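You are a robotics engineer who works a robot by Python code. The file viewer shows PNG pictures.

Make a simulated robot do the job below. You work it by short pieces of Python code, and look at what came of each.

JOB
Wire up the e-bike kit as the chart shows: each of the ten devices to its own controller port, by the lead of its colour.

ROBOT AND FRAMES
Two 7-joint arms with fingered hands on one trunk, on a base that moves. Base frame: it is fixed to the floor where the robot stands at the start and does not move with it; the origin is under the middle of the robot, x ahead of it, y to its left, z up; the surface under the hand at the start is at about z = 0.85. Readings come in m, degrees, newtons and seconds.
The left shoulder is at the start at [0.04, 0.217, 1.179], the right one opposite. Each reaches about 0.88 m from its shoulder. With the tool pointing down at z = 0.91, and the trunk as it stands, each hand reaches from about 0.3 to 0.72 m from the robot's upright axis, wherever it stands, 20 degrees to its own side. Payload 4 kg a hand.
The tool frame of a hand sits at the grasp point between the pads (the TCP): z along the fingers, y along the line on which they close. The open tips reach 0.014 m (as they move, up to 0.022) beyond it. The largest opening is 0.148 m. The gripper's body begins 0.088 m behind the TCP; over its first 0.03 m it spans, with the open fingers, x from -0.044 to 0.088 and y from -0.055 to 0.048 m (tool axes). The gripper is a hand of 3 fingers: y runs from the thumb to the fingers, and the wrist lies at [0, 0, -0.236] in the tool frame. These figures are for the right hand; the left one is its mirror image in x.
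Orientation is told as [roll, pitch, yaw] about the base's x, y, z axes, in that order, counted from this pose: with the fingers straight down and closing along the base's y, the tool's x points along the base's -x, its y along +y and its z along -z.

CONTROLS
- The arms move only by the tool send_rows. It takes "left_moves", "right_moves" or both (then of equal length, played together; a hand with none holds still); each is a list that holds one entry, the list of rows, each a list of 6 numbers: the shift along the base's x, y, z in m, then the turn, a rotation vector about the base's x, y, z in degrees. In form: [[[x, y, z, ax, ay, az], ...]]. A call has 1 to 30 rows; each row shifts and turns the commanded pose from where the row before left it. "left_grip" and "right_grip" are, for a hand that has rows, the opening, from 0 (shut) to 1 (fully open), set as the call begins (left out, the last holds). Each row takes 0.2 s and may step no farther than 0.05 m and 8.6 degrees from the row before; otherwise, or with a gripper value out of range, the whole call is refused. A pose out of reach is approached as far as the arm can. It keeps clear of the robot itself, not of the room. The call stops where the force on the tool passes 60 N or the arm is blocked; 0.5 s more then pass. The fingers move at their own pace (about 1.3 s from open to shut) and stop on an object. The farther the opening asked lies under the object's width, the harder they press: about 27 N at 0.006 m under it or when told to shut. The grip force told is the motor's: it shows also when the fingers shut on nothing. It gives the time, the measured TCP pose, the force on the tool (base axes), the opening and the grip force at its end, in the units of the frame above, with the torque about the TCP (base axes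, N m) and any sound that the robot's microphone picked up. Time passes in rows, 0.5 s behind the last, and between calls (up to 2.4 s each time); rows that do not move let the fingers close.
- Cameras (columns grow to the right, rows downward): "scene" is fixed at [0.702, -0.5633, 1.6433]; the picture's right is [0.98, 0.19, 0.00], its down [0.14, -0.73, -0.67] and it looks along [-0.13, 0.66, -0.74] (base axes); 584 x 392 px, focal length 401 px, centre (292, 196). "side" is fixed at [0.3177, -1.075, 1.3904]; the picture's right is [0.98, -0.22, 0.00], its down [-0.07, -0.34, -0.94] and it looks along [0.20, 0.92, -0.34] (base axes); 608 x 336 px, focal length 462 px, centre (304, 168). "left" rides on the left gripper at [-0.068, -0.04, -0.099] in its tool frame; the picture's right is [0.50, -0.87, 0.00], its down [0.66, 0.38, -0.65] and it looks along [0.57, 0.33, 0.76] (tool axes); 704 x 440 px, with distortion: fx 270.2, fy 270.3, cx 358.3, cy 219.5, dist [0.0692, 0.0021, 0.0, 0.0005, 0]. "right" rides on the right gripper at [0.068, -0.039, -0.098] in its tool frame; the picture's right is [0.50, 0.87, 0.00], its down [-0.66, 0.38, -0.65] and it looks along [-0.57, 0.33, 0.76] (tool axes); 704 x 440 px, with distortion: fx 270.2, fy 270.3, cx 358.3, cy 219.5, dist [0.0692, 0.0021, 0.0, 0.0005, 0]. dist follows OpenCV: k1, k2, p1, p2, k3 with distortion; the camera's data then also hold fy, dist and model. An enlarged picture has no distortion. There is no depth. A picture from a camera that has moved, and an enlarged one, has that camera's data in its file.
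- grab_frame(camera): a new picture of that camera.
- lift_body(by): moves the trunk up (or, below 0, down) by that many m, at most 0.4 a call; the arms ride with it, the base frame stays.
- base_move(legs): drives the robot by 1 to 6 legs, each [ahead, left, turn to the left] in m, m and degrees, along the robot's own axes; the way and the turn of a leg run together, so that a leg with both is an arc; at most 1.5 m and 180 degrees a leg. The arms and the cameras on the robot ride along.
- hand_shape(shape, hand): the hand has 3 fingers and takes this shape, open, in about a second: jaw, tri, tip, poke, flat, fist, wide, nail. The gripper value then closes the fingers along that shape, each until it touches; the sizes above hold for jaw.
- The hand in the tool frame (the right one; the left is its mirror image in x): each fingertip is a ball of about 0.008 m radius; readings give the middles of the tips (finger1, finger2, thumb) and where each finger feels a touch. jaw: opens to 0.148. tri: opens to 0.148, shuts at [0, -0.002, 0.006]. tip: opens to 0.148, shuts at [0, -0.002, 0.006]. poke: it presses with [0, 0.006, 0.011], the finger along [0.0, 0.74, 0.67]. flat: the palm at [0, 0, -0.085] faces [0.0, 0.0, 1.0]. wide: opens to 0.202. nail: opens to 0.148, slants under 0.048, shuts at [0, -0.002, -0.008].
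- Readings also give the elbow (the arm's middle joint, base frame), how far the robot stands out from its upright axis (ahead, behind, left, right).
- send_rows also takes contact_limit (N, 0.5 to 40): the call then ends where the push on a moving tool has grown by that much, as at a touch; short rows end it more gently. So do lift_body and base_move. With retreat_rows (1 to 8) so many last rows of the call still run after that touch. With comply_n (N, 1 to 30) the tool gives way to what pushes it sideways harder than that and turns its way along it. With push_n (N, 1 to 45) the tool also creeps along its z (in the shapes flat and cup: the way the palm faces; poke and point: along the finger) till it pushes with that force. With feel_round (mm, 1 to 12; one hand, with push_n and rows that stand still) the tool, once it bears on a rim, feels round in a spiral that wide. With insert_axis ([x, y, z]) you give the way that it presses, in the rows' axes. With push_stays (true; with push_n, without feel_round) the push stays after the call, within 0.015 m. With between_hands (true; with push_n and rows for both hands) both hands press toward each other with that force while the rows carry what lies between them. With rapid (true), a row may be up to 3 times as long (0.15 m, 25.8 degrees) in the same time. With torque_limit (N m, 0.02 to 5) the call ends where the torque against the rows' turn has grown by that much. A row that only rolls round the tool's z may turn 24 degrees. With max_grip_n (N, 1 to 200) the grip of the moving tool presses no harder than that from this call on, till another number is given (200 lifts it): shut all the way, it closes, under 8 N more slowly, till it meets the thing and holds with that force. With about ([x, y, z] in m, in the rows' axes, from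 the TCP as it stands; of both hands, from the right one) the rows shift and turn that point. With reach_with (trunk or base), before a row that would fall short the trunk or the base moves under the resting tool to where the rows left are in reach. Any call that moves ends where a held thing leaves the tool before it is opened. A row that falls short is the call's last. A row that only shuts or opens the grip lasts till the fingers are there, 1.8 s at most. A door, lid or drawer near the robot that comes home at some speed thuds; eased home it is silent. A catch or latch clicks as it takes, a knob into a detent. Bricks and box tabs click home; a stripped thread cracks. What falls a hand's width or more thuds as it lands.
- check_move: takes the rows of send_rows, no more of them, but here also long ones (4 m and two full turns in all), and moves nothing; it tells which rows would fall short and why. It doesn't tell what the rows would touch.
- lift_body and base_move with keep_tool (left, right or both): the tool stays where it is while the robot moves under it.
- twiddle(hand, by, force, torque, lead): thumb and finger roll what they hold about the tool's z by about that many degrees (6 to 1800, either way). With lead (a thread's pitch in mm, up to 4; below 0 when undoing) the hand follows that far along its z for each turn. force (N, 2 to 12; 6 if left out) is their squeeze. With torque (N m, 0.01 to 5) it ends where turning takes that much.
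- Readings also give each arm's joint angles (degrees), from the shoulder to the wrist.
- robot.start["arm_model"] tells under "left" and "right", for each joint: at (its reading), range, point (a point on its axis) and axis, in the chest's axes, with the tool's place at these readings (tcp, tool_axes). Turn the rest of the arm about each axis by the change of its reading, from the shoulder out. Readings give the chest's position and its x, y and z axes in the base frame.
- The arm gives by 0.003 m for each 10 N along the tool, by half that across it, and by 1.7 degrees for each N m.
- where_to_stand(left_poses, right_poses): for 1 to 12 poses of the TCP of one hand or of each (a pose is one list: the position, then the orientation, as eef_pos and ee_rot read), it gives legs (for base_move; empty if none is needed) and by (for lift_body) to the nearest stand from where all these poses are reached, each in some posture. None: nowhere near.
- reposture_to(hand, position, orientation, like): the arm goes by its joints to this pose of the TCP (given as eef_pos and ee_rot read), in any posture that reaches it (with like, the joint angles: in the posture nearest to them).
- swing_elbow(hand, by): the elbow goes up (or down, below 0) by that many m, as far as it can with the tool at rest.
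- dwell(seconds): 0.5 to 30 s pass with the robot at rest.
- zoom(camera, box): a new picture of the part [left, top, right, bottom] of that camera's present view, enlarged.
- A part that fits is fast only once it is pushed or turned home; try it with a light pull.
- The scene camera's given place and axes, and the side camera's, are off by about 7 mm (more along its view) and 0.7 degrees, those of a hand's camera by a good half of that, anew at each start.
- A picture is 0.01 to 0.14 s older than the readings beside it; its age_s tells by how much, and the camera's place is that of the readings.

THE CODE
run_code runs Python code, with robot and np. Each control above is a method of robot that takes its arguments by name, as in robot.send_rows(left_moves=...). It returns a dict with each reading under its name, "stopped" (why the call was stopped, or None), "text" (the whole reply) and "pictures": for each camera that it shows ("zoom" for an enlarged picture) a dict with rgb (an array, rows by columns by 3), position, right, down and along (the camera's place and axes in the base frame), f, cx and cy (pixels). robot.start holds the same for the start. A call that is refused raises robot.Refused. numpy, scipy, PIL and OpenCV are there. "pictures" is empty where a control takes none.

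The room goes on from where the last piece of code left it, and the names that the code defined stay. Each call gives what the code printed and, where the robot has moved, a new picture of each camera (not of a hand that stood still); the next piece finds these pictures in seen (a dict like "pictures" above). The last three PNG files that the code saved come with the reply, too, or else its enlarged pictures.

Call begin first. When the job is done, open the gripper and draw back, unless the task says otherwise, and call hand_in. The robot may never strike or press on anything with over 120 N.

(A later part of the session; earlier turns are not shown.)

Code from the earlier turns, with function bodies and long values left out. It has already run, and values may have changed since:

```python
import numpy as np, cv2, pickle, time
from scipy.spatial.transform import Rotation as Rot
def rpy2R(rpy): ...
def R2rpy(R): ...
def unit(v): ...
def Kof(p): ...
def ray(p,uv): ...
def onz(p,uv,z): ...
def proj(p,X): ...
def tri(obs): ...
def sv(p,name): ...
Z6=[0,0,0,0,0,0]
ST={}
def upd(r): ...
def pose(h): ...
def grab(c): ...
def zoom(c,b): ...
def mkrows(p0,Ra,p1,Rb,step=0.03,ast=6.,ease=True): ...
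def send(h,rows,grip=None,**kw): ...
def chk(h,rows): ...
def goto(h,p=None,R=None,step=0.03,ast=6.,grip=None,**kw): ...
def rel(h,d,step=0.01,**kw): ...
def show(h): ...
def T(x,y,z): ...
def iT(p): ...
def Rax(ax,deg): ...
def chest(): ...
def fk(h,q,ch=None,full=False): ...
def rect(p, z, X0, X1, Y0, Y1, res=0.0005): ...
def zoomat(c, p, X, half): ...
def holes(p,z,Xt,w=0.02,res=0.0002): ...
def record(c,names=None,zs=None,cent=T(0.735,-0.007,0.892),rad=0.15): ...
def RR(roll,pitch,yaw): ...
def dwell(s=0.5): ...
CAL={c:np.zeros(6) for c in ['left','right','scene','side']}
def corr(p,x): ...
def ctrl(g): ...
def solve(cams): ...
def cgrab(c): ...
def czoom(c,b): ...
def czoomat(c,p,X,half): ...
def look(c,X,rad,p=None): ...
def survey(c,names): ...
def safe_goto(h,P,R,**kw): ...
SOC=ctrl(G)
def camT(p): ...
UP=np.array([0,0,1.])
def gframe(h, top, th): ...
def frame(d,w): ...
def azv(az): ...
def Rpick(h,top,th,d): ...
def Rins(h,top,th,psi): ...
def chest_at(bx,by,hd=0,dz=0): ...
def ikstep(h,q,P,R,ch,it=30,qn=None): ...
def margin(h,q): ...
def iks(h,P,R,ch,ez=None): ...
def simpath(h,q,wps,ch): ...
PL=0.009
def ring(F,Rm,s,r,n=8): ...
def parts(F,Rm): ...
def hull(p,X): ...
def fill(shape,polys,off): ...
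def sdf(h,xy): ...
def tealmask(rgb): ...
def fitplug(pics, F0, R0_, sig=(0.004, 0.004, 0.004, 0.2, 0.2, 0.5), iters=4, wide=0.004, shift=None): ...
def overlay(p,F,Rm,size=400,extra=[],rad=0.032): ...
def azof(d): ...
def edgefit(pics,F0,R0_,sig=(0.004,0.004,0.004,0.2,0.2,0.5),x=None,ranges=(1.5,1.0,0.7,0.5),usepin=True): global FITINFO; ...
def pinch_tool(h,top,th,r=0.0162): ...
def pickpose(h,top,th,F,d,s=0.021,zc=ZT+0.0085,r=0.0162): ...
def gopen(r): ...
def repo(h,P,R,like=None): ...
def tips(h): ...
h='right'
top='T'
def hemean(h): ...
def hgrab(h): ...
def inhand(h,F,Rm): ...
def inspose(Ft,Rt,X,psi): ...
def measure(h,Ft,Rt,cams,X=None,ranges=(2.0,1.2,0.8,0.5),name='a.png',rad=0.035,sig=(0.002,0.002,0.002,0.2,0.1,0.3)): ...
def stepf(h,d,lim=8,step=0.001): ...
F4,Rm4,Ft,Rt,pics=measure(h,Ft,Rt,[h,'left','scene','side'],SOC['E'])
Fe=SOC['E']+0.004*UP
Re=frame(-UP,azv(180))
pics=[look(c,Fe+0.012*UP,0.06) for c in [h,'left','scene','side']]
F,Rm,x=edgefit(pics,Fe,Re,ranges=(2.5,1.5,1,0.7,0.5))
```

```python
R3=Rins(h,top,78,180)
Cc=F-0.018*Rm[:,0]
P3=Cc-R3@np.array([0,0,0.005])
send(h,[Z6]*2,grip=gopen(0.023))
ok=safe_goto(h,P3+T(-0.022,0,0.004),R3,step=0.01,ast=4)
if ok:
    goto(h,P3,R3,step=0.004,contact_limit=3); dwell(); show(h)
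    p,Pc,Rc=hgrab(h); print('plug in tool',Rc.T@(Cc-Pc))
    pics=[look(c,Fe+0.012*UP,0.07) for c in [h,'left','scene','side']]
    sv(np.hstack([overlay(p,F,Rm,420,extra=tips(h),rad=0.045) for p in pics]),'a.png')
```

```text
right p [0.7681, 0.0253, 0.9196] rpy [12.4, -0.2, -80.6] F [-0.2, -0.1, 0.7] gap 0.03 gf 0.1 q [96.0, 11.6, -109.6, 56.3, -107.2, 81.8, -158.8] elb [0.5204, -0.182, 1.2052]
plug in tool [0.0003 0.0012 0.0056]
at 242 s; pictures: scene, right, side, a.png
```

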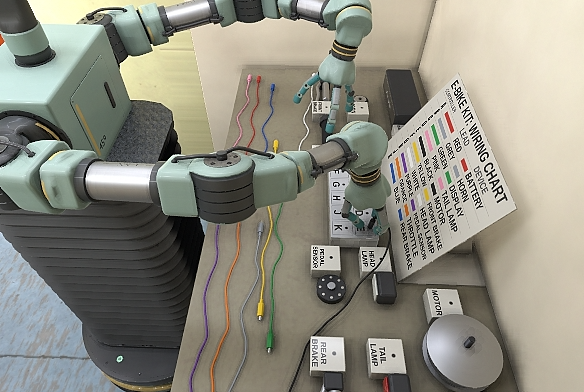

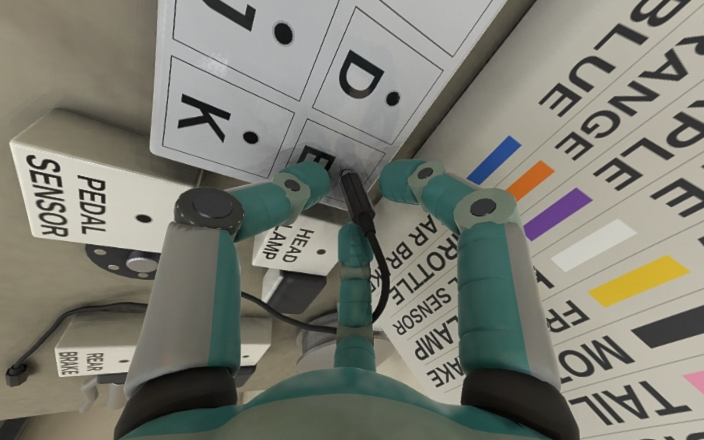

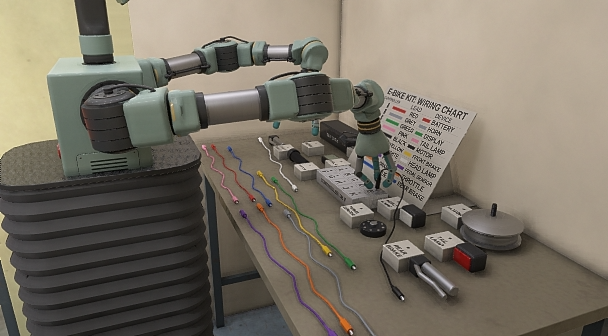

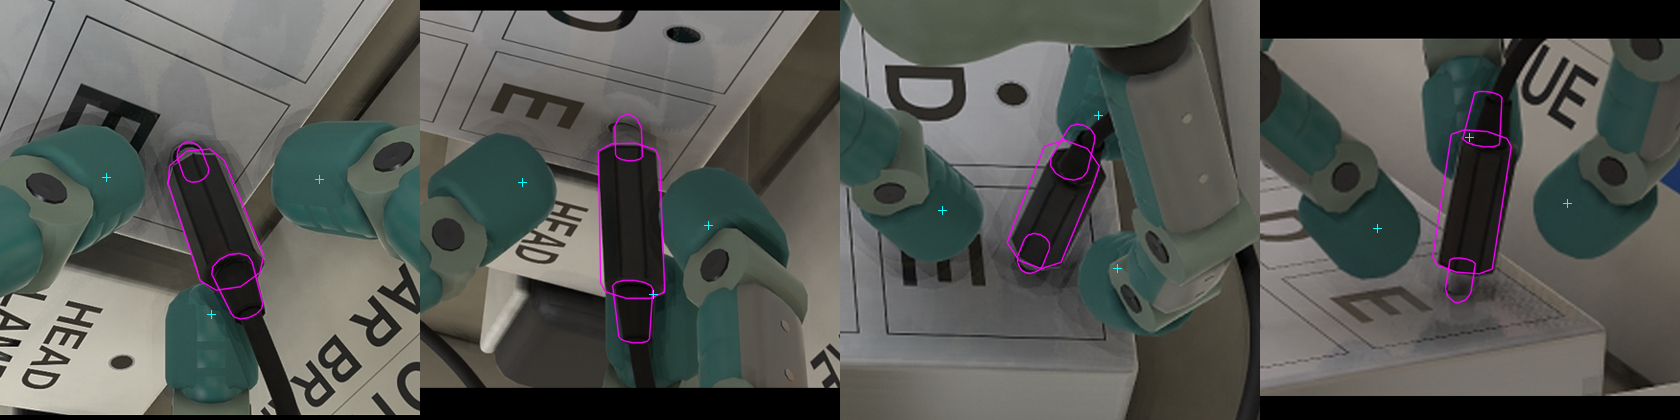

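```python
rel(h,T(-0.0005,0,0.003)); r=send(h,[Z6]*6,grip=0,max_grip_n=30); show(h); print(ST['right_fingertips'],r.get('right_touch'),r['right_mean force'])
for d in [T(-0.001,0,-0.002)]+[T(0,0,-0.002)]*4:
    r=stepf(h,d,8)
    if r['stopped']: break
Ft,Rt=inhand(h,SOC['E']+0.002*UP,Re)
F4,Rm4,Ft,Rt,pics=measure(h,Ft,Rt,[h,'left','scene','side'],SOC['E'],ranges=(3,2,1.2,0.8,0.5))
```

```text
right p [0.7682, 0.0258, 0.9214] rpy [12.2, -0.1, -80.6] F [-1.5, -0.2, 0.3] gap 0.007 gf 18.9 q [96.2, 11.7, -109.6, 56.4, -107.1, 82.1, -159.0] elb [0.5191, -0.1795, 1.2055]
[[0.0106, 0.0058, 0.0055], [-0.0099, 0.0052, 0.006], [0.0003, -0.0094, 0.0049]] [[0.0063, 0.0041, 0.0056], [-0.0067, 0.0044, 0.0054], [-0.0001, -0.006, 0.0071]] [-0.75, 0.17, 0.04]
[ 0.7601 -0.0982  0.9208] F [0.1 0.3 2.8] touch [[0.0059, 0.0045, 0.0063], [-0.0063, 0.0037, 0.0056], [0.0001, -0.005, 0.0056]]
[ 0.7609 -0.0981  0.9204] F [0.3 0.6 6. ] touch [[0.0055, 0.0035, 0.0066], [-0.0063, 0.0035, 0.0045], [0.001, -0.0055, 0.0067]]
[ 0.7609 -0.0979  0.9199] F [-0.2  0.1  7.7] touch [[0.0059, 0.0038, 0.0061], [-0.0059, 0.0039, 0.0047], [-0.0002, -0.0049, 0.0058]]
[ 0.7609 -0.0974  0.9195] F [-0.3 -0.5 10.4] touch [[0.0062, 0.0051, 0.0053], [-0.0066, 0.0042, 0.0049], [-0.0002, -0.0052, 0.0052]]
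[ 0.762  -0.0976  0.918 ] F [-1.  -0.2 12.4] touch [[0.0059, 0.0053, 0.0048], [-0.006, 0.0043, 0.0048], [-0.0008, -0.0049, 0.0056]]
F [ 0.7624 -0.0982  0.8962] d [-0.0459 -0.0302 -0.9985] x [-0.0027  0.0007 -0.0015 -0.0459  0.0302 -0.2229] [26, 36, 13, 38] tip-hole [ 0.0005 -0.0014 -0.0042]
at 255 s; pictures: scene, right, side, a.png
```

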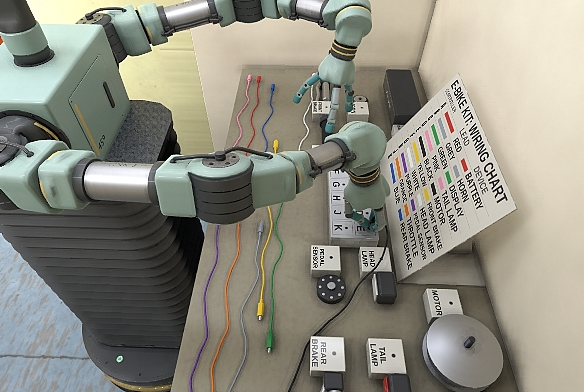

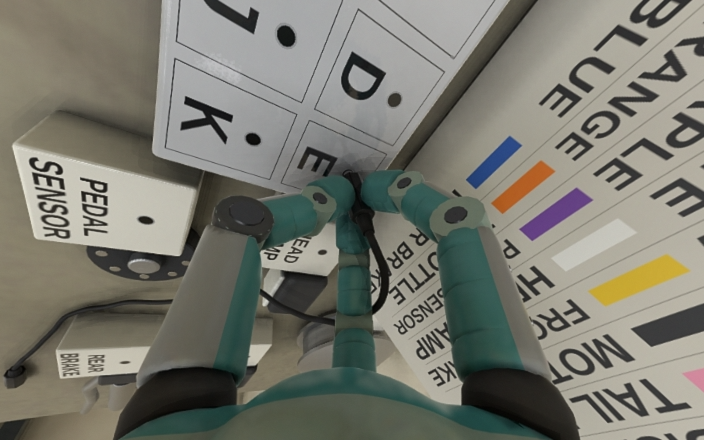

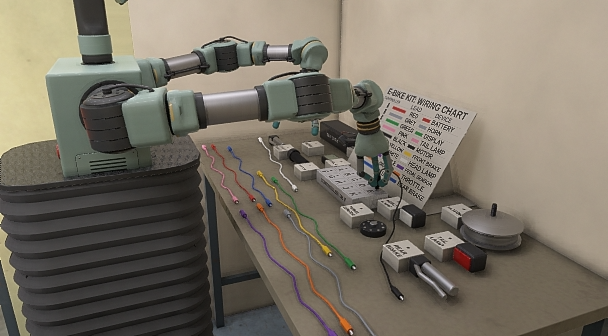

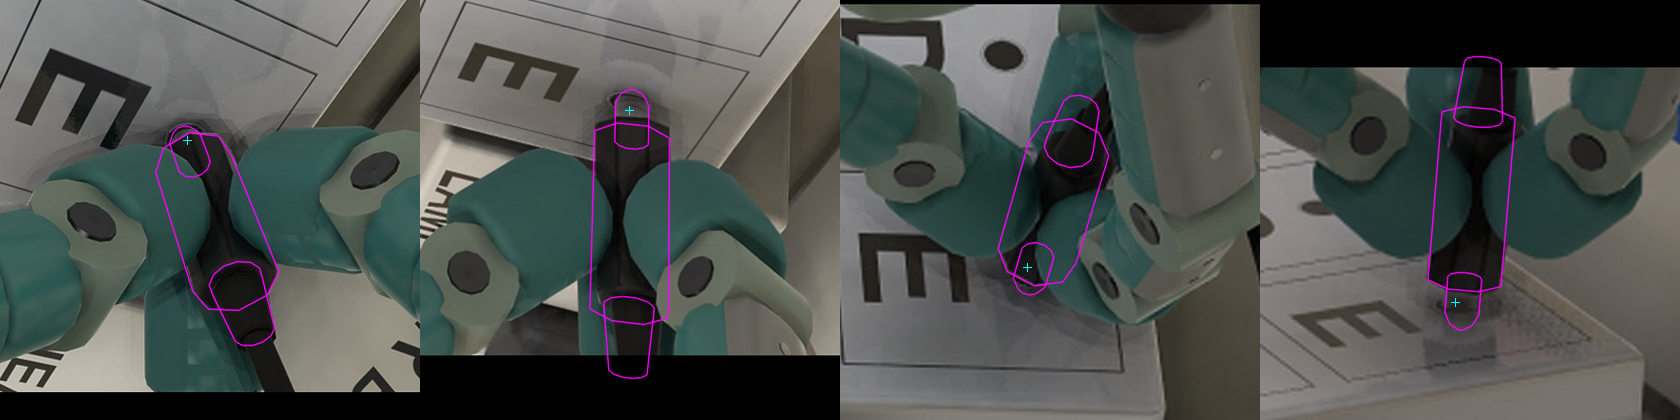

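```python
for d in [T(0,0,-0.002)]*4:
    r=stepf(h,d,8); print(ST['right_gripper_force'])
    if r['stopped']: break
F4,Rm4,Ft,Rt,pics=measure(h,Ft,Rt,[h,'left','scene','side'],SOC['E'],ranges=(3,2,1.2,0.8,0.5))
sv(np.hstack([pics[1]['rgb'][:336,:608],pics[3]['rgb']]),'b.png')
```

```text
[ 0.7608 -0.099   0.9188] F [-0.5 -0.4 14.9] touch [[0.0055, 0.0049, 0.0049], [-0.0061, 0.005, 0.0046], [0.0001, -0.0047, 0.0065]]
27.2
[ 0.761  -0.0989  0.9185] F [-1.7  0.3 17.1] touch [[0.0048, 0.0049, 0.005], [-0.0067, 0.005, 0.0049], [-0.0007, -0.0055, 0.0059]]
27.1
[ 0.7612 -0.0979  0.9188] F [-2.5 -0.3 20.3] touch [[0.0062, 0.0053, 0.0053], [-0.0066, 0.0047, 0.0038], [0.0002, -0.0042, 0.006]]
26.8
[ 0.7613 -0.0979  0.9185] F [-2.4 -0.7 22.1] touch [[0.0062, 0.0055, 0.0051], [-0.0066, 0.0047, 0.0053], [-0.0005, -0.004, 0.0046]]
27.8
F [ 0.7624 -0.0985  0.8948] d [-0.04   -0.0383 -0.9985] x [ 0.0003  0.001  -0.0012 -0.0019  0.0085  0.0131] [27, 40, 20, 34] tip-hole [ 0.0006 -0.0017 -0.0056]
at 260 s; pictures: scene, side, a.png, b.png
```

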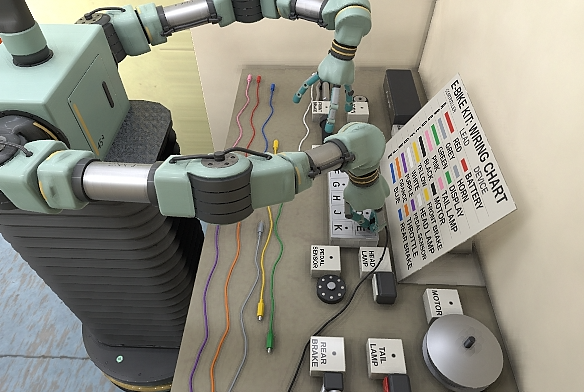

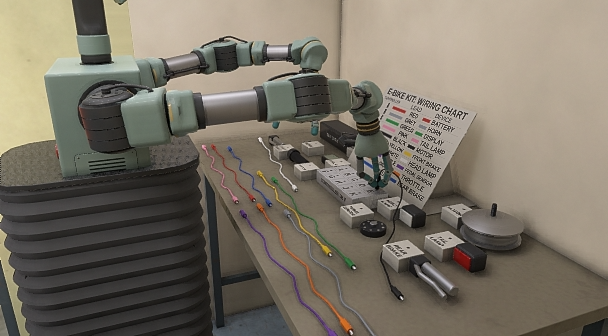

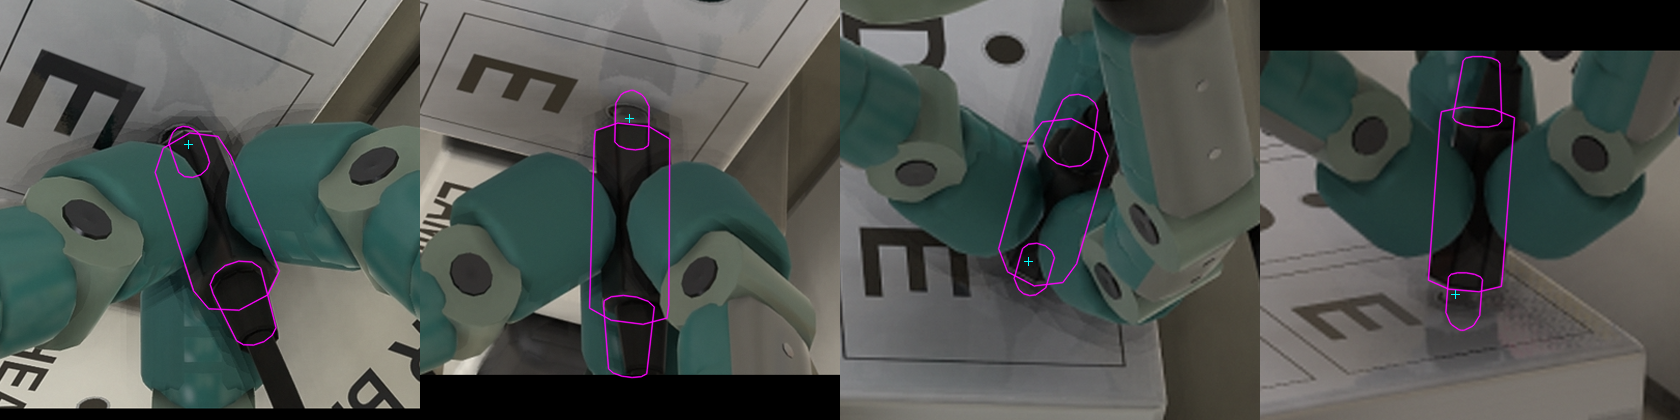

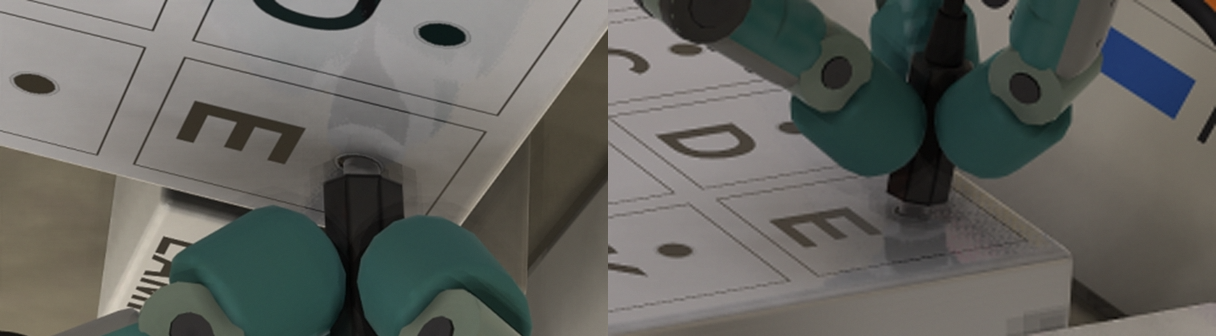

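```python
r=stepf(h,T(0,0,0.014),40,step=0.003)
def campose(h,C,X,upix=(355,120),roll=0):
    # tool pose that puts hand h's camera at C with X seen at pixel upix; tool z kept in the vertical plane
    t,Rh=hemean(h); x=CAL[h]; t2=t+Rh@x[:3]; Rh2=Rh@Rot.from_rotvec(x[3:]).as_matrix()
    v=unit(X-C); rt=unit(np.cross(UP,v)); rt=Rax(v,roll)@rt
    vc=unit([(upix[0]-358)/270,(upix[1]-219.5)/270,1]); rc=unit(np.array([1,0,0])-vc*vc[0])
    Rc=np.stack([v,rt,np.cross(v,rt)],1)@np.stack([vc,rc,np.cross(vc,rc)],1).T
    R=Rc@Rh2.T; return C-R@t2,R
PL_,RL_=campose('left',T(0.70,0.14,1.0),SOC['E'],(355,170)); print(iT(PL_),R2rpy(RL_), iT(PL_+np.array(ST['left_fingertips'])@RL_.T))
ims=[]
for c in ['left','side',h]:
    ims.append(cv2.resize(look(c,SOC['E']+0.004*UP,0.015)['rgb'],(600,360)))
sv(np.hstack(ims),'a.png')
```

```text
[ 0.7625 -0.0979  0.9196] F [0.3 1.  2.1] touch [[0.0078, 0.0053, 0.0059], [-0.0067, 0.0043, 0.005], [0.0002, -0.0033, 0.0056]]
[0.7276 0.0279 0.9661] [ 19.173   30.3399 149.5751] [[ 0.6513  0.0392  0.9369]
 [ 0.7459 -0.04    1.0095]
 [ 0.7882  0.076   0.9384]]
at 262 s; pictures: scene, side, a.png
```

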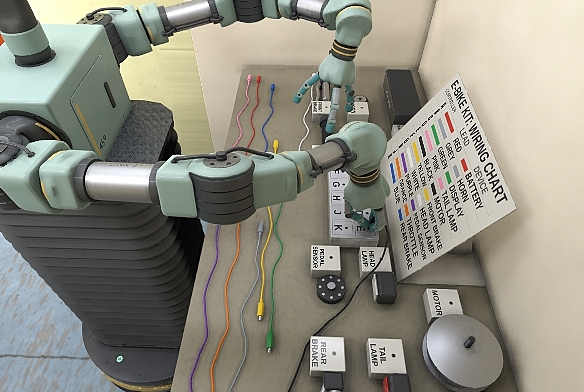

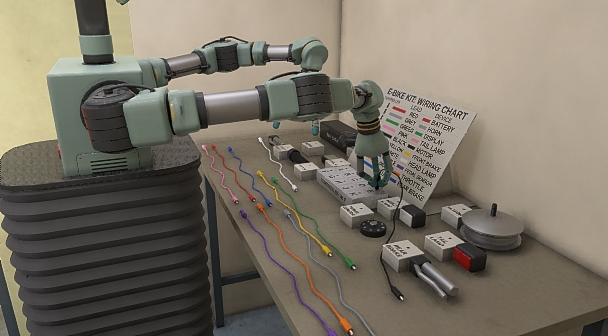

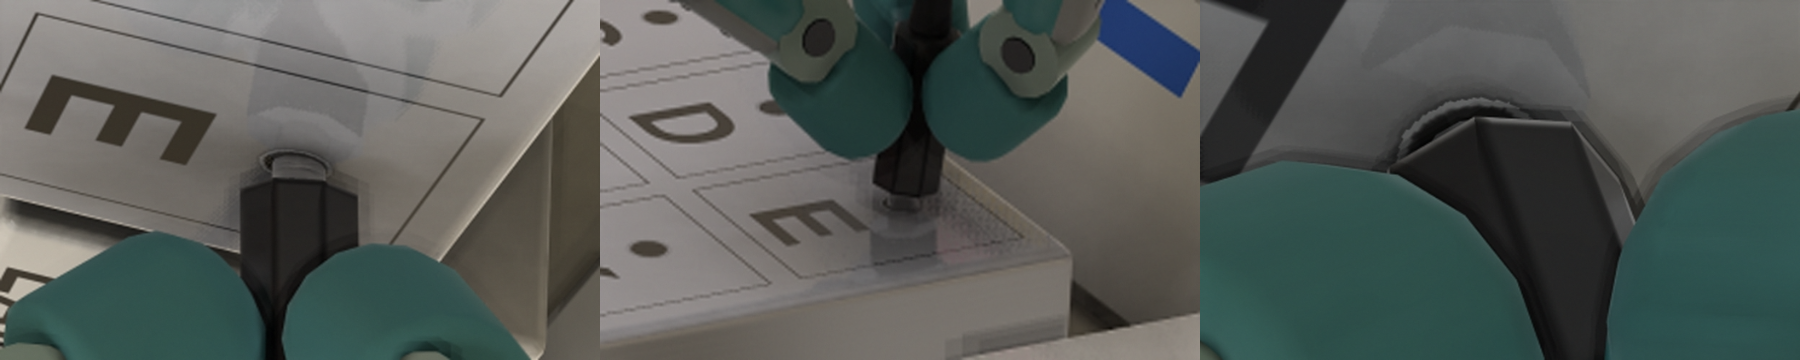

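```python
r=send(h,[Z6]*5,push_n=18,feel_round=3,insert_axis=[0,0,-1]); print('\n'.join(l for l in r['text'].split('\n') if not l.startswith('left')))
ims=[]
for c in ['left','side',h]:
    ims.append(cv2.resize(look(c,SOC['E']+0.004*UP,0.015)['rgb'],(600,360)))
sv(np.hstack(ims),'a.png')
```

```text
time_s: 279.1
right_eef_pos: [0.7682, 0.0251, 0.9196]
right_ee_rot: [12.3, 0.0, -80.4]
right_force: [-2.0, 2.4, 2.0]
right_mean force: [-0.62, -0.12, 5.07]
right_torque: [0.02, 0.05, 0.02]
right_finger_gap: 0.0079
right_gripper_force: 27.4
right_shape: jaw
right_fingertips: [[0.0106, 0.0065, 0.0054], [-0.0109, 0.004, 0.0057], [0.0003, -0.0098, 0.0042]]
right_touch: [[0.0066, 0.0049, 0.0056], [-0.005, 0.003, 0.0051], [0.0015, -0.0039, 0.0046]]
right_joint angles: [96.2, 11.9, -110.2, 56.9, -106.4, 81.3, -158.6]
right_elbow: [0.5169, -0.1835, 1.2052]
right joints allow a turn about the tool's z of: [350.0, -10.0]
the right tool went since the first touch: [-0.0001, -0.0002, 0.0002]
trunk travel left (down, up): [-0.346, 0.16]
robot x, y, heading: [0.0813, 0.0128, 9.6]
stands out: [0.709, 0.276, 0.429, 0.342]
chest position: [0.0852, 0.0144, 1.174]
chest axes: [[0.9865, 0.1636, -0.0053], [-0.1636, 0.9865, -0.001], [0.0051, 0.0019, 1.0]]
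at 279 s; pictures: scene, side, a.png
```

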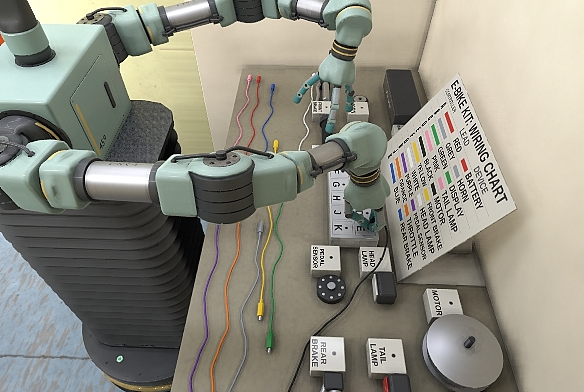

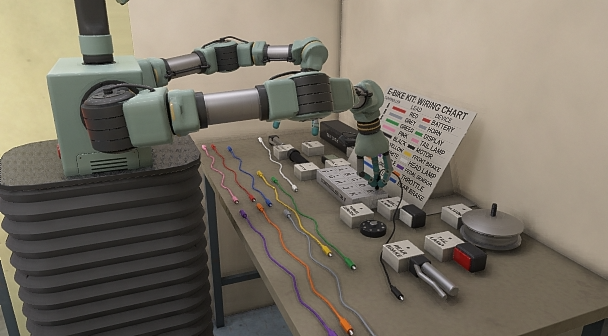

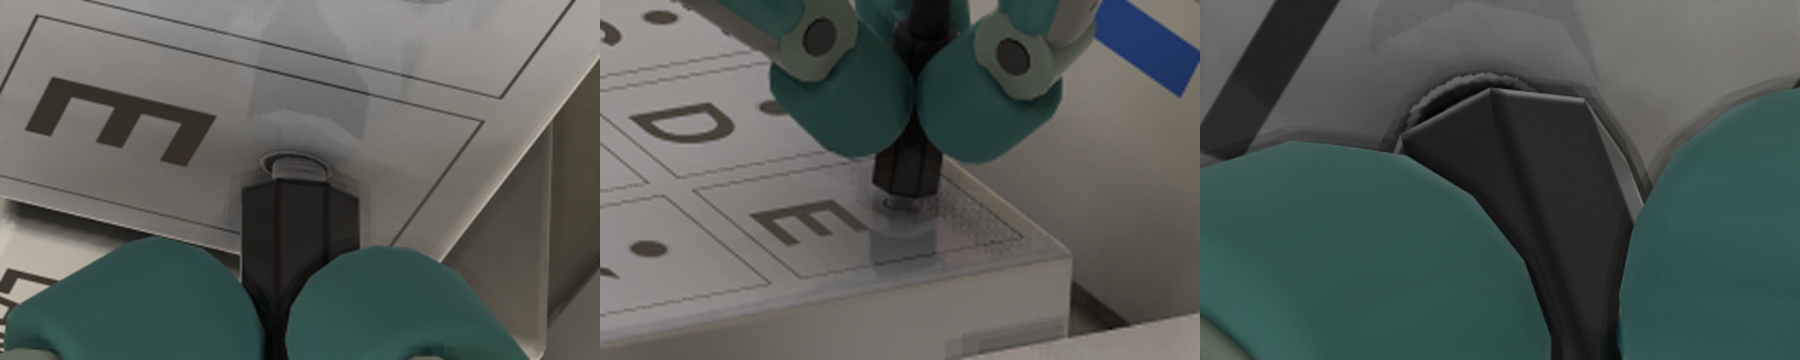

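```python
for i in range(7):
    r=stepf(h,T(0,0,0.0015),8,step=0.0015)
    if r['stopped']: break
ims=[]
for c in ['left','side',h]:
    ims.append(cv2.resize(look(c,SOC['E']+0.004*UP,0.015)['rgb'],(600,360)))
sv(np.hstack(ims),'a.png')
```

```text
[ 0.7621 -0.0983  0.9197] F [-1.4  3.1  1.8] touch [[0.0065, 0.005, 0.006], [-0.0064, 0.0031, 0.005], [0.0023, -0.0042, 0.0056]]
[ 0.7621 -0.0982  0.9199] F [-0.9  2.7 -0.3] touch [[0.0076, 0.0045, 0.006], [-0.0068, 0.0032, 0.0055], [0.0012, -0.0043, 0.0048]]
[ 0.7604 -0.0984  0.9192] F [-0.9  3.3 -0. ] touch [[0.007, 0.0047, 0.0065], [-0.0064, 0.0034, 0.0046], [0.0014, -0.0039, 0.0056]]
[ 0.7604 -0.0987  0.9195] F [-0.8  3.8 -3. ] touch [[0.0066, 0.0045, 0.0066], [-0.006, 0.0027, 0.005], [0.0013, -0.0036, 0.0045]]
[ 0.7603 -0.101   0.9251] F [ 0.3  2.2 -1.5] touch [[0.0061, 0.0046, 0.0059], [-0.0063, 0.0028, 0.0045], [0.0012, -0.0041, 0.0058]]
[ 0.7602 -0.1005  0.9266] F [-0.2 -0.3 -0. ] touch [[0.0059, 0.0055, 0.0053], [-0.006, 0.003, 0.0055], [0.0009, -0.0046, 0.0069]]
[ 0.7606 -0.0999  0.9274] F [ 0.2 -0.  -0. ] touch [[0.0059, 0.0056, 0.0064], [-0.0059, 0.003, 0.0054], [0.0004, -0.0038, 0.0056]]
at 288 s; pictures: scene, right, side, a.png
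```

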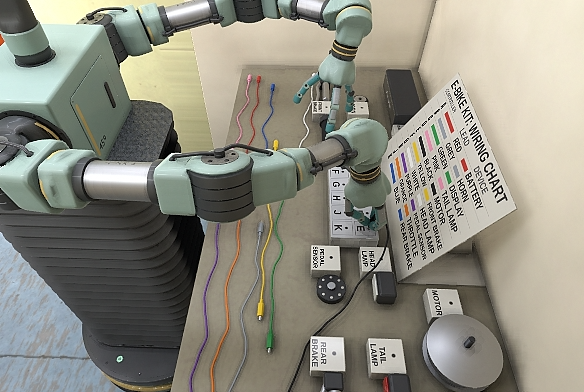

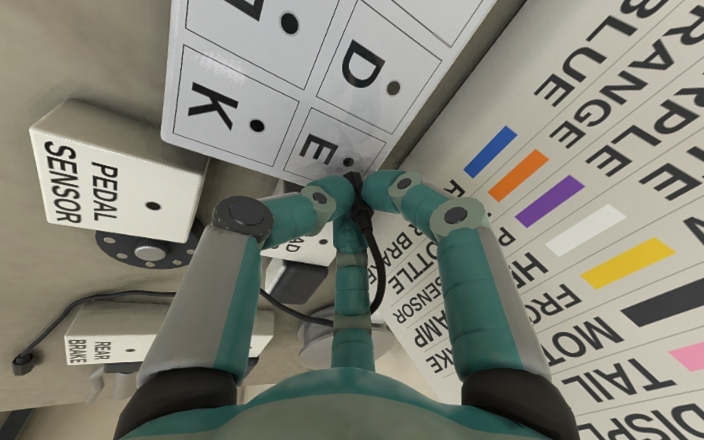

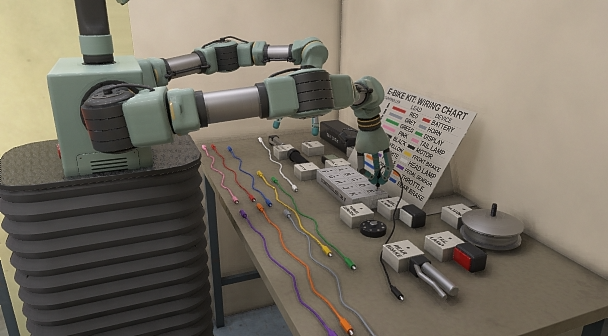

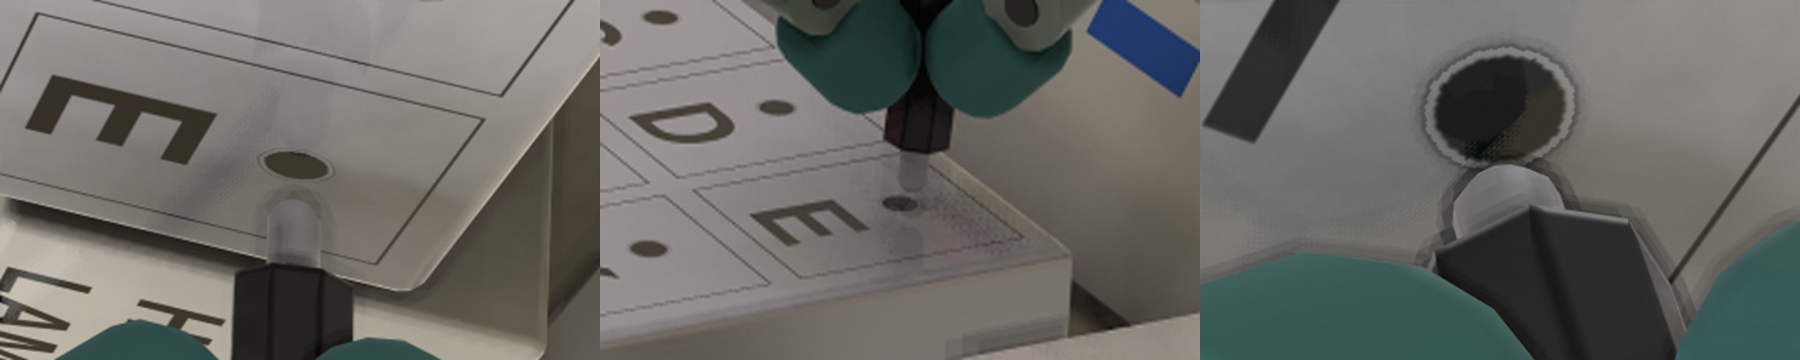

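```python
def register(p,names):
    ds=[]
    for k in names:
        X=SOC[k]; uv=proj(p,X)[0]; H,W=p['rgb'].shape[:2]
        if not(8<uv[0]<W-8 and 8<uv[1]<H-8) or (X-p['position'])@p['along']<0.02: continue
        hs=holes(p,X[2],iT(X),w=0.009,res=0.00015)
        if hs and hs[0][0]<0.004 and 0.0057<hs[0][2]<0.0078: ds.append(X-hs[0][1])
        if ds and k==names[0]: break
    q=dict(p); q['reg']=None
    if ds: q['reg']=np.mean(ds,0); q['position']=p['position']+q['reg']
    return q
def measure(h,Ft,Rt,cams,k=None,ranges=(2.0,1.2,0.8,0.5),name='a.png',rad=0.03,sig=(0.002,0.002,0.002,0.2,0.1,0.3),reg=True):
    p,Pc,Rc=hgrab(h); Fe=Pc+Rc@Ft; Re=Rc@Rt; X=None if k is None else SOC[k]
    pics=[look(c,Fe-0.005*Re[:,0],0.06,p if c==h else None) for c in cams]
    if k and reg:
        nb=sorted(SOC,key=lambda n:np.linalg.norm(SOC[n]-X))[:4]; pics=[register(q,nb) for q in pics]
        print('reg',[None if q['reg'] is None else (iT(q['reg'])[:2]*1000).round(1).tolist() for q in pics])
        if h in cams and pics[cams.index(h)]['reg'] is not None: Pc=Pc+pics[cams.index(h)]['reg']; Fe=Pc+Rc@Ft
    F,Rm,x=edgefit(pics,Fe,Re,sig=sig,ranges=ranges)
    print('F',iT(F),'d',iT(Rm[:,0]),'x',x,FITINFO[0],'tip-hole',None if X is None else iT(F+PL*Rm[:,0]-X))
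    sv(np.hstack([overlay(p,F,Rm,400,extra=[] if X is None else [X],rad=rad) for p in pics]),name)
    return F,Rm,Rc.T@(F-Pc),Rc.T@Rm,pics
def about(h,C,dC,rv,step=0.004,ast=2.,**kw):
    # shift the point C by dC and turn about it by rv (rad)
    P,R=pose(h); dR=Rot.from_rotvec(rv).as_matrix(); P2=C+dC+dR@(P-C)
    return send(h,mkrows(P,R,P2,dR@R,step,ast,ease=False),**kw)
rel(h,[0,0,0.003]); dwell()
F4,Rm4,Ft,Rt,pics=measure(h,Ft,Rt,[h,'left','scene','side'],'E',name='b.png')
tip=F4+PL*Rm4[:,0]
about(h,tip,SOC['E']+0.003*UP-tip,np.cross(Rm4[:,0],-UP)); dwell()
F4,Rm4,Ft,Rt,pics=measure(h,Ft,Rt,[h,'left','scene','side'],'E')
```

```text
reg [[0.7, -0.3], None, [-0.0, 0.4], [0.5, 1.2]]
F [ 0.7622 -0.101   0.9073] d [-0.0441 -0.0125 -0.999 ] x [ 0.0006 -0.0007  0.0013  0.0126 -0.0245 -0.0045] [27, 49, 12, 45] tip-hole [ 0.0003 -0.004   0.0069]
reg [[0.1, -0.3], None, [0.0, 0.3], [0.3, 0.5]]
F [ 0.762  -0.0961  0.9038] d [ 0.0051 -0.     -1.    ] x [ 0.0007  0.0005 -0.0005  0.005   0.0047  0.0013] [26, 47, 5, 39] tip-hole [0.0005 0.001  0.0033]
at 291 s; pictures: scene, right, side, b.png, a.png
```

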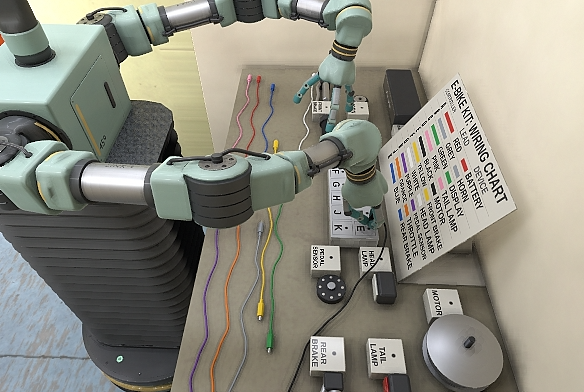

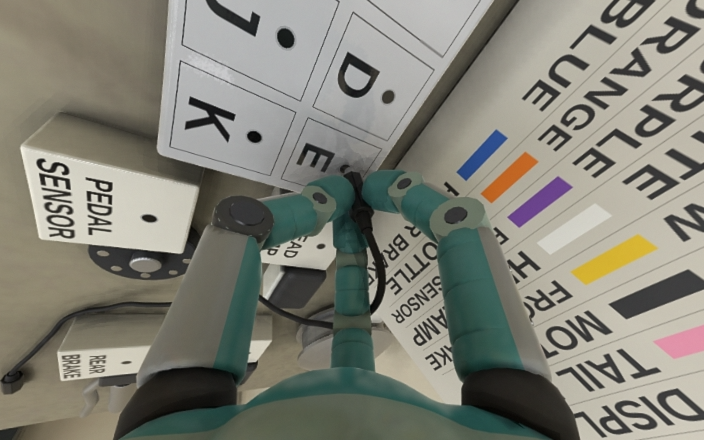

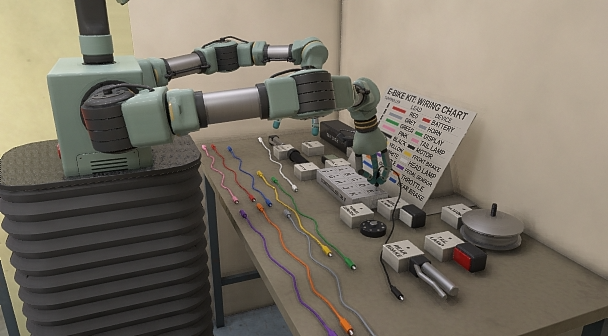

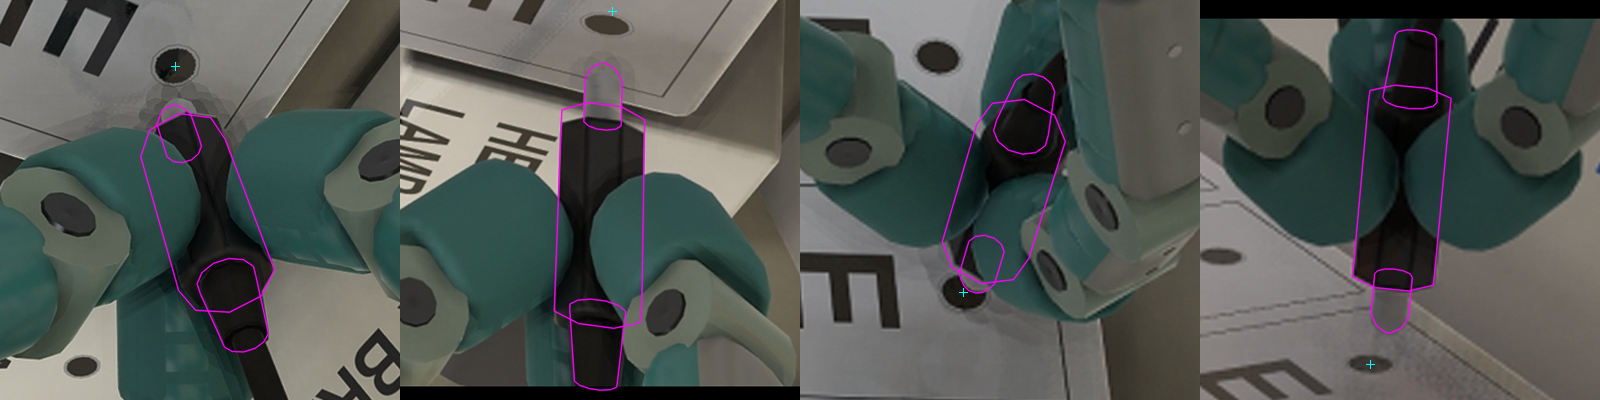

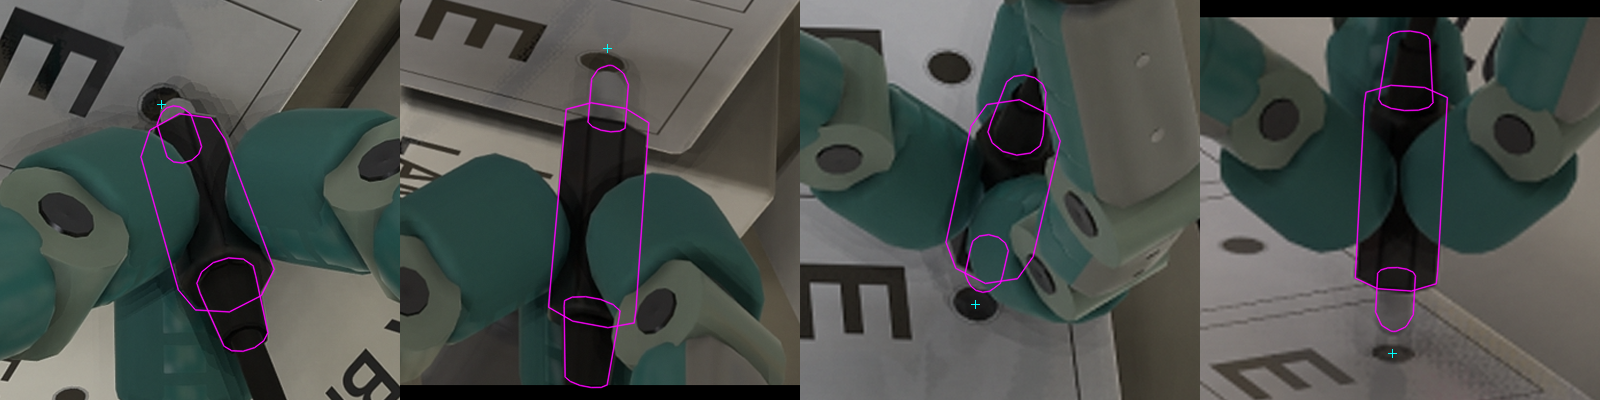

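```python
def register(p,names):
    ds=[]
    for k in names:
        X=SOC[k]; uv=proj(p,X)[0]; H,W=p['rgb'].shape[:2]
        if not(8<uv[0]<W-8 and 8<uv[1]<H-8) or (X-p['position'])@p['along']<0.02: continue
        hs=holes(p,X[2],iT(X),w=0.012,res=0.00015); v=unit(X-p['position'])
        if hs and 0.0057<hs[0][2]<0.0078:
            e=X-hs[0][1]; e=e-v*(e@v)
            if np.linalg.norm(e)<0.0035: ds.append(e)
        if ds and k==names[0]: break
    q=dict(p); q['reg']=None
    if ds: q['reg']=np.mean(ds,0); q['position']=p['position']+q['reg']
    return q
F4,Rm4,Ft,Rt,pics=measure(h,Ft,Rt,[h,'left','scene','side'],'E',name='b.png')
tip=F4+PL*Rm4[:,0]; d=SOC['E']-tip; d[2]=-0.001
rel(h,d,step=0.001); dwell()
F4,Rm4,Ft,Rt,pics=measure(h,Ft,Rt,[h,'left','scene','side'],'E',name='b.png')
for i in range(8):
    r=stepf(h,T(0,0,-0.002),8,step=0.001)
    if r['stopped']: break
F4,Rm4,Ft,Rt,pics=measure(h,Ft,Rt,[h,'left','scene','side'],'E')
```

```text
reg [[0.1, -0.2], [0.3, 1.0], [-0.1, 0.3], [-0.1, 0.3]]
F [ 0.7624 -0.0955  0.9034] d [-0.0085  0.0456 -0.9989] x [ 0.0004  0.0003 -0.0006 -0.0036 -0.0474 -0.0102] [30, 49, 10, 37] tip-hole [0.0008 0.002  0.003 ]
reg [[0.1, 0.3], [0.4, 1.1], [-0.1, 0.2], [-0.1, 0.2]]
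F [ 0.7612 -0.0977  0.9021] d [-0.0002  0.0712 -0.9975] x [-0.0012 -0.0005 -0.0001  0.0163 -0.0225  0.005 ] [19, 53, 10, 37] tip-hole [-0.0003  0.0001  0.0016]
[ 0.7586 -0.0981  0.924 ] F [-1.1  0.1  0.8] touch [[0.0066, 0.0058, 0.0061], [-0.0068, 0.0032, 0.0052], [0.0003, -0.0042, 0.0062]]
[ 0.7584 -0.0984  0.9237] F [-0.7  0.4  1.4] touch [[0.0061, 0.0054, 0.0054], [-0.0061, 0.0032, 0.0054], [0.0, -0.003, 0.005]]
STOPPED: stopped in row 3 (right hand): the held thing left the tool; the commanded pose is now the measured one
[ 0.7575 -0.0993  0.9198] F [-0.4  0.1  1. ] touch None
[ 0.7579 -0.0979  0.9178] F [ 0.1 -0.1  0. ] touch None
[ 0.7584 -0.0985  0.9154] F [-0.  -0.2 -0.1] touch None
[ 0.7565 -0.0988  0.9149] F [-0.2  0.1 -0.1] touch None
[ 0.7581 -0.098   0.9125] F [ 0.2  0.  -0.1] touch None
[ 0.7569 -0.098   0.9102] F [ 0.2 -0.1 -0.1] touch None
reg [[-0.3, 0.6], [0.4, 1.1], [0.0, 0.3], [-0.1, 0.3]]
F [ 0.7602 -0.0985  0.8853] d [ 0.0288 -0.0011 -0.9996] x [ 0.0012 -0.0001  0.001   0.0112  0.0756  0.1294] [16, 7, 8, 23] tip-hole [-0.0011 -0.0014 -0.0151]
at 315 s; pictures: scene, right, side, b.png, a.png
```

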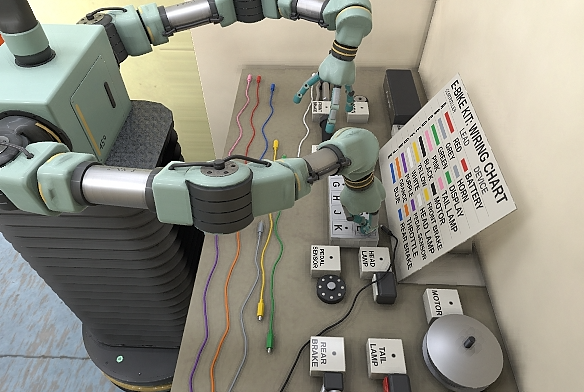

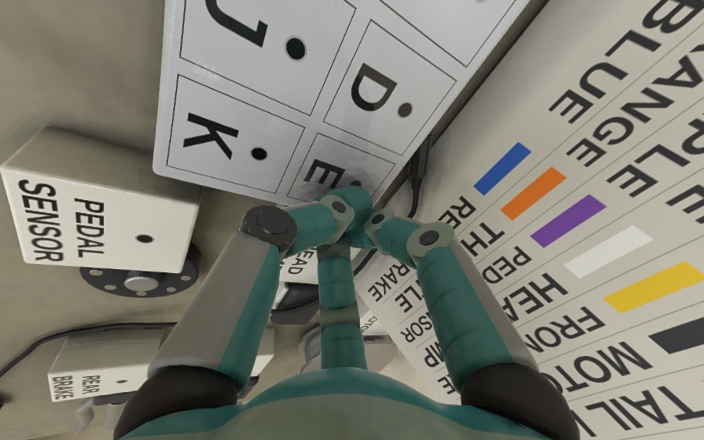

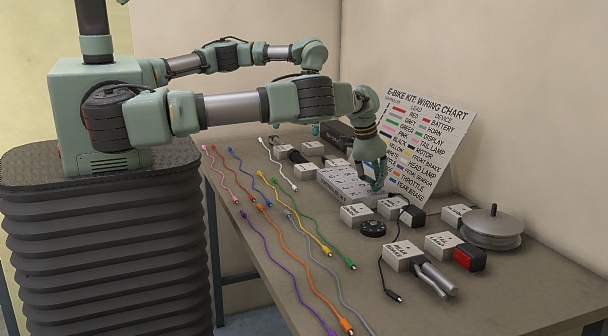

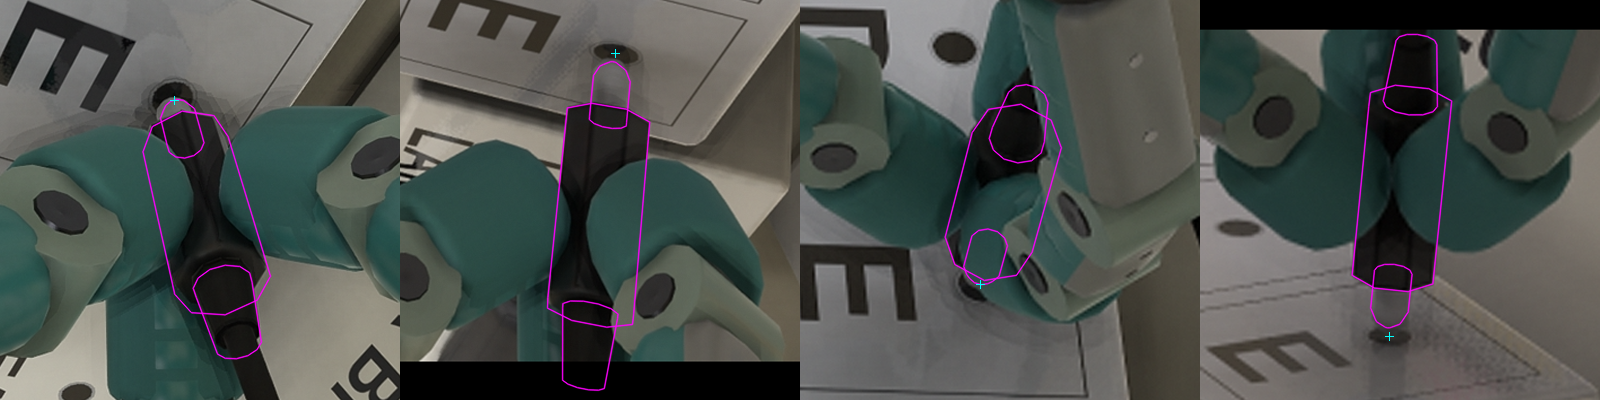

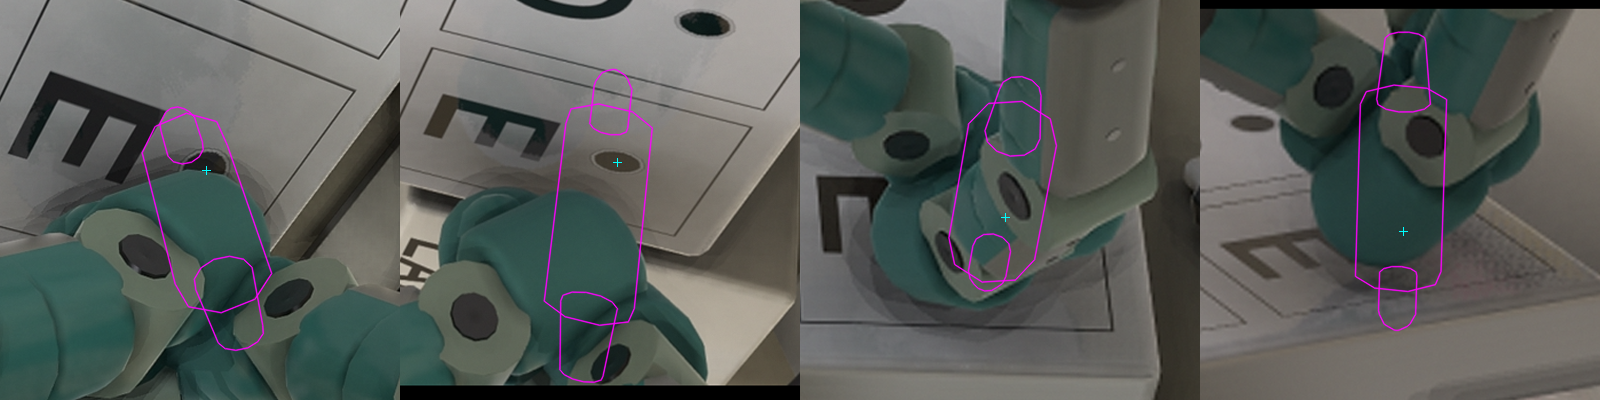

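```python
show(h); print(ST['right_fingertips'])
rel(h,[0,0,0.03],step=0.01); send(h,[Z6]*3,grip=1.0)
safe_goto(h,T(0.73,-0.10,1.0),Rins(h,top,70,180)); dwell()
sv(look('scene',T(0.78,-0.12,0.87),0.16),'a.png'); sv(look('right',T(0.79,-0.1,0.87),0.1),'b.png'); sv(look('left',T(0.79,-0.1,0.87),0.12),'c.png')
```

```text
right p [0.7628, 0.0243, 0.9102] rpy [14.7, 0.8, -80.6] F [-0.6, -0.2, -0.9] gap 0.0002 gf 26.7 q [95.8, 14.3, -110.1, 62.8, -109.1, 77.3, -152.1] elb [0.5177, -0.1967, 1.1978]
[[-0.013, 0.0058, -0.0013], [-0.0089, -0.0101, 0.0039], [0.0002, 0.0008, 0.0032]]
at 322 s; pictures: scene, right, side, a.png, b.png, c.png
```

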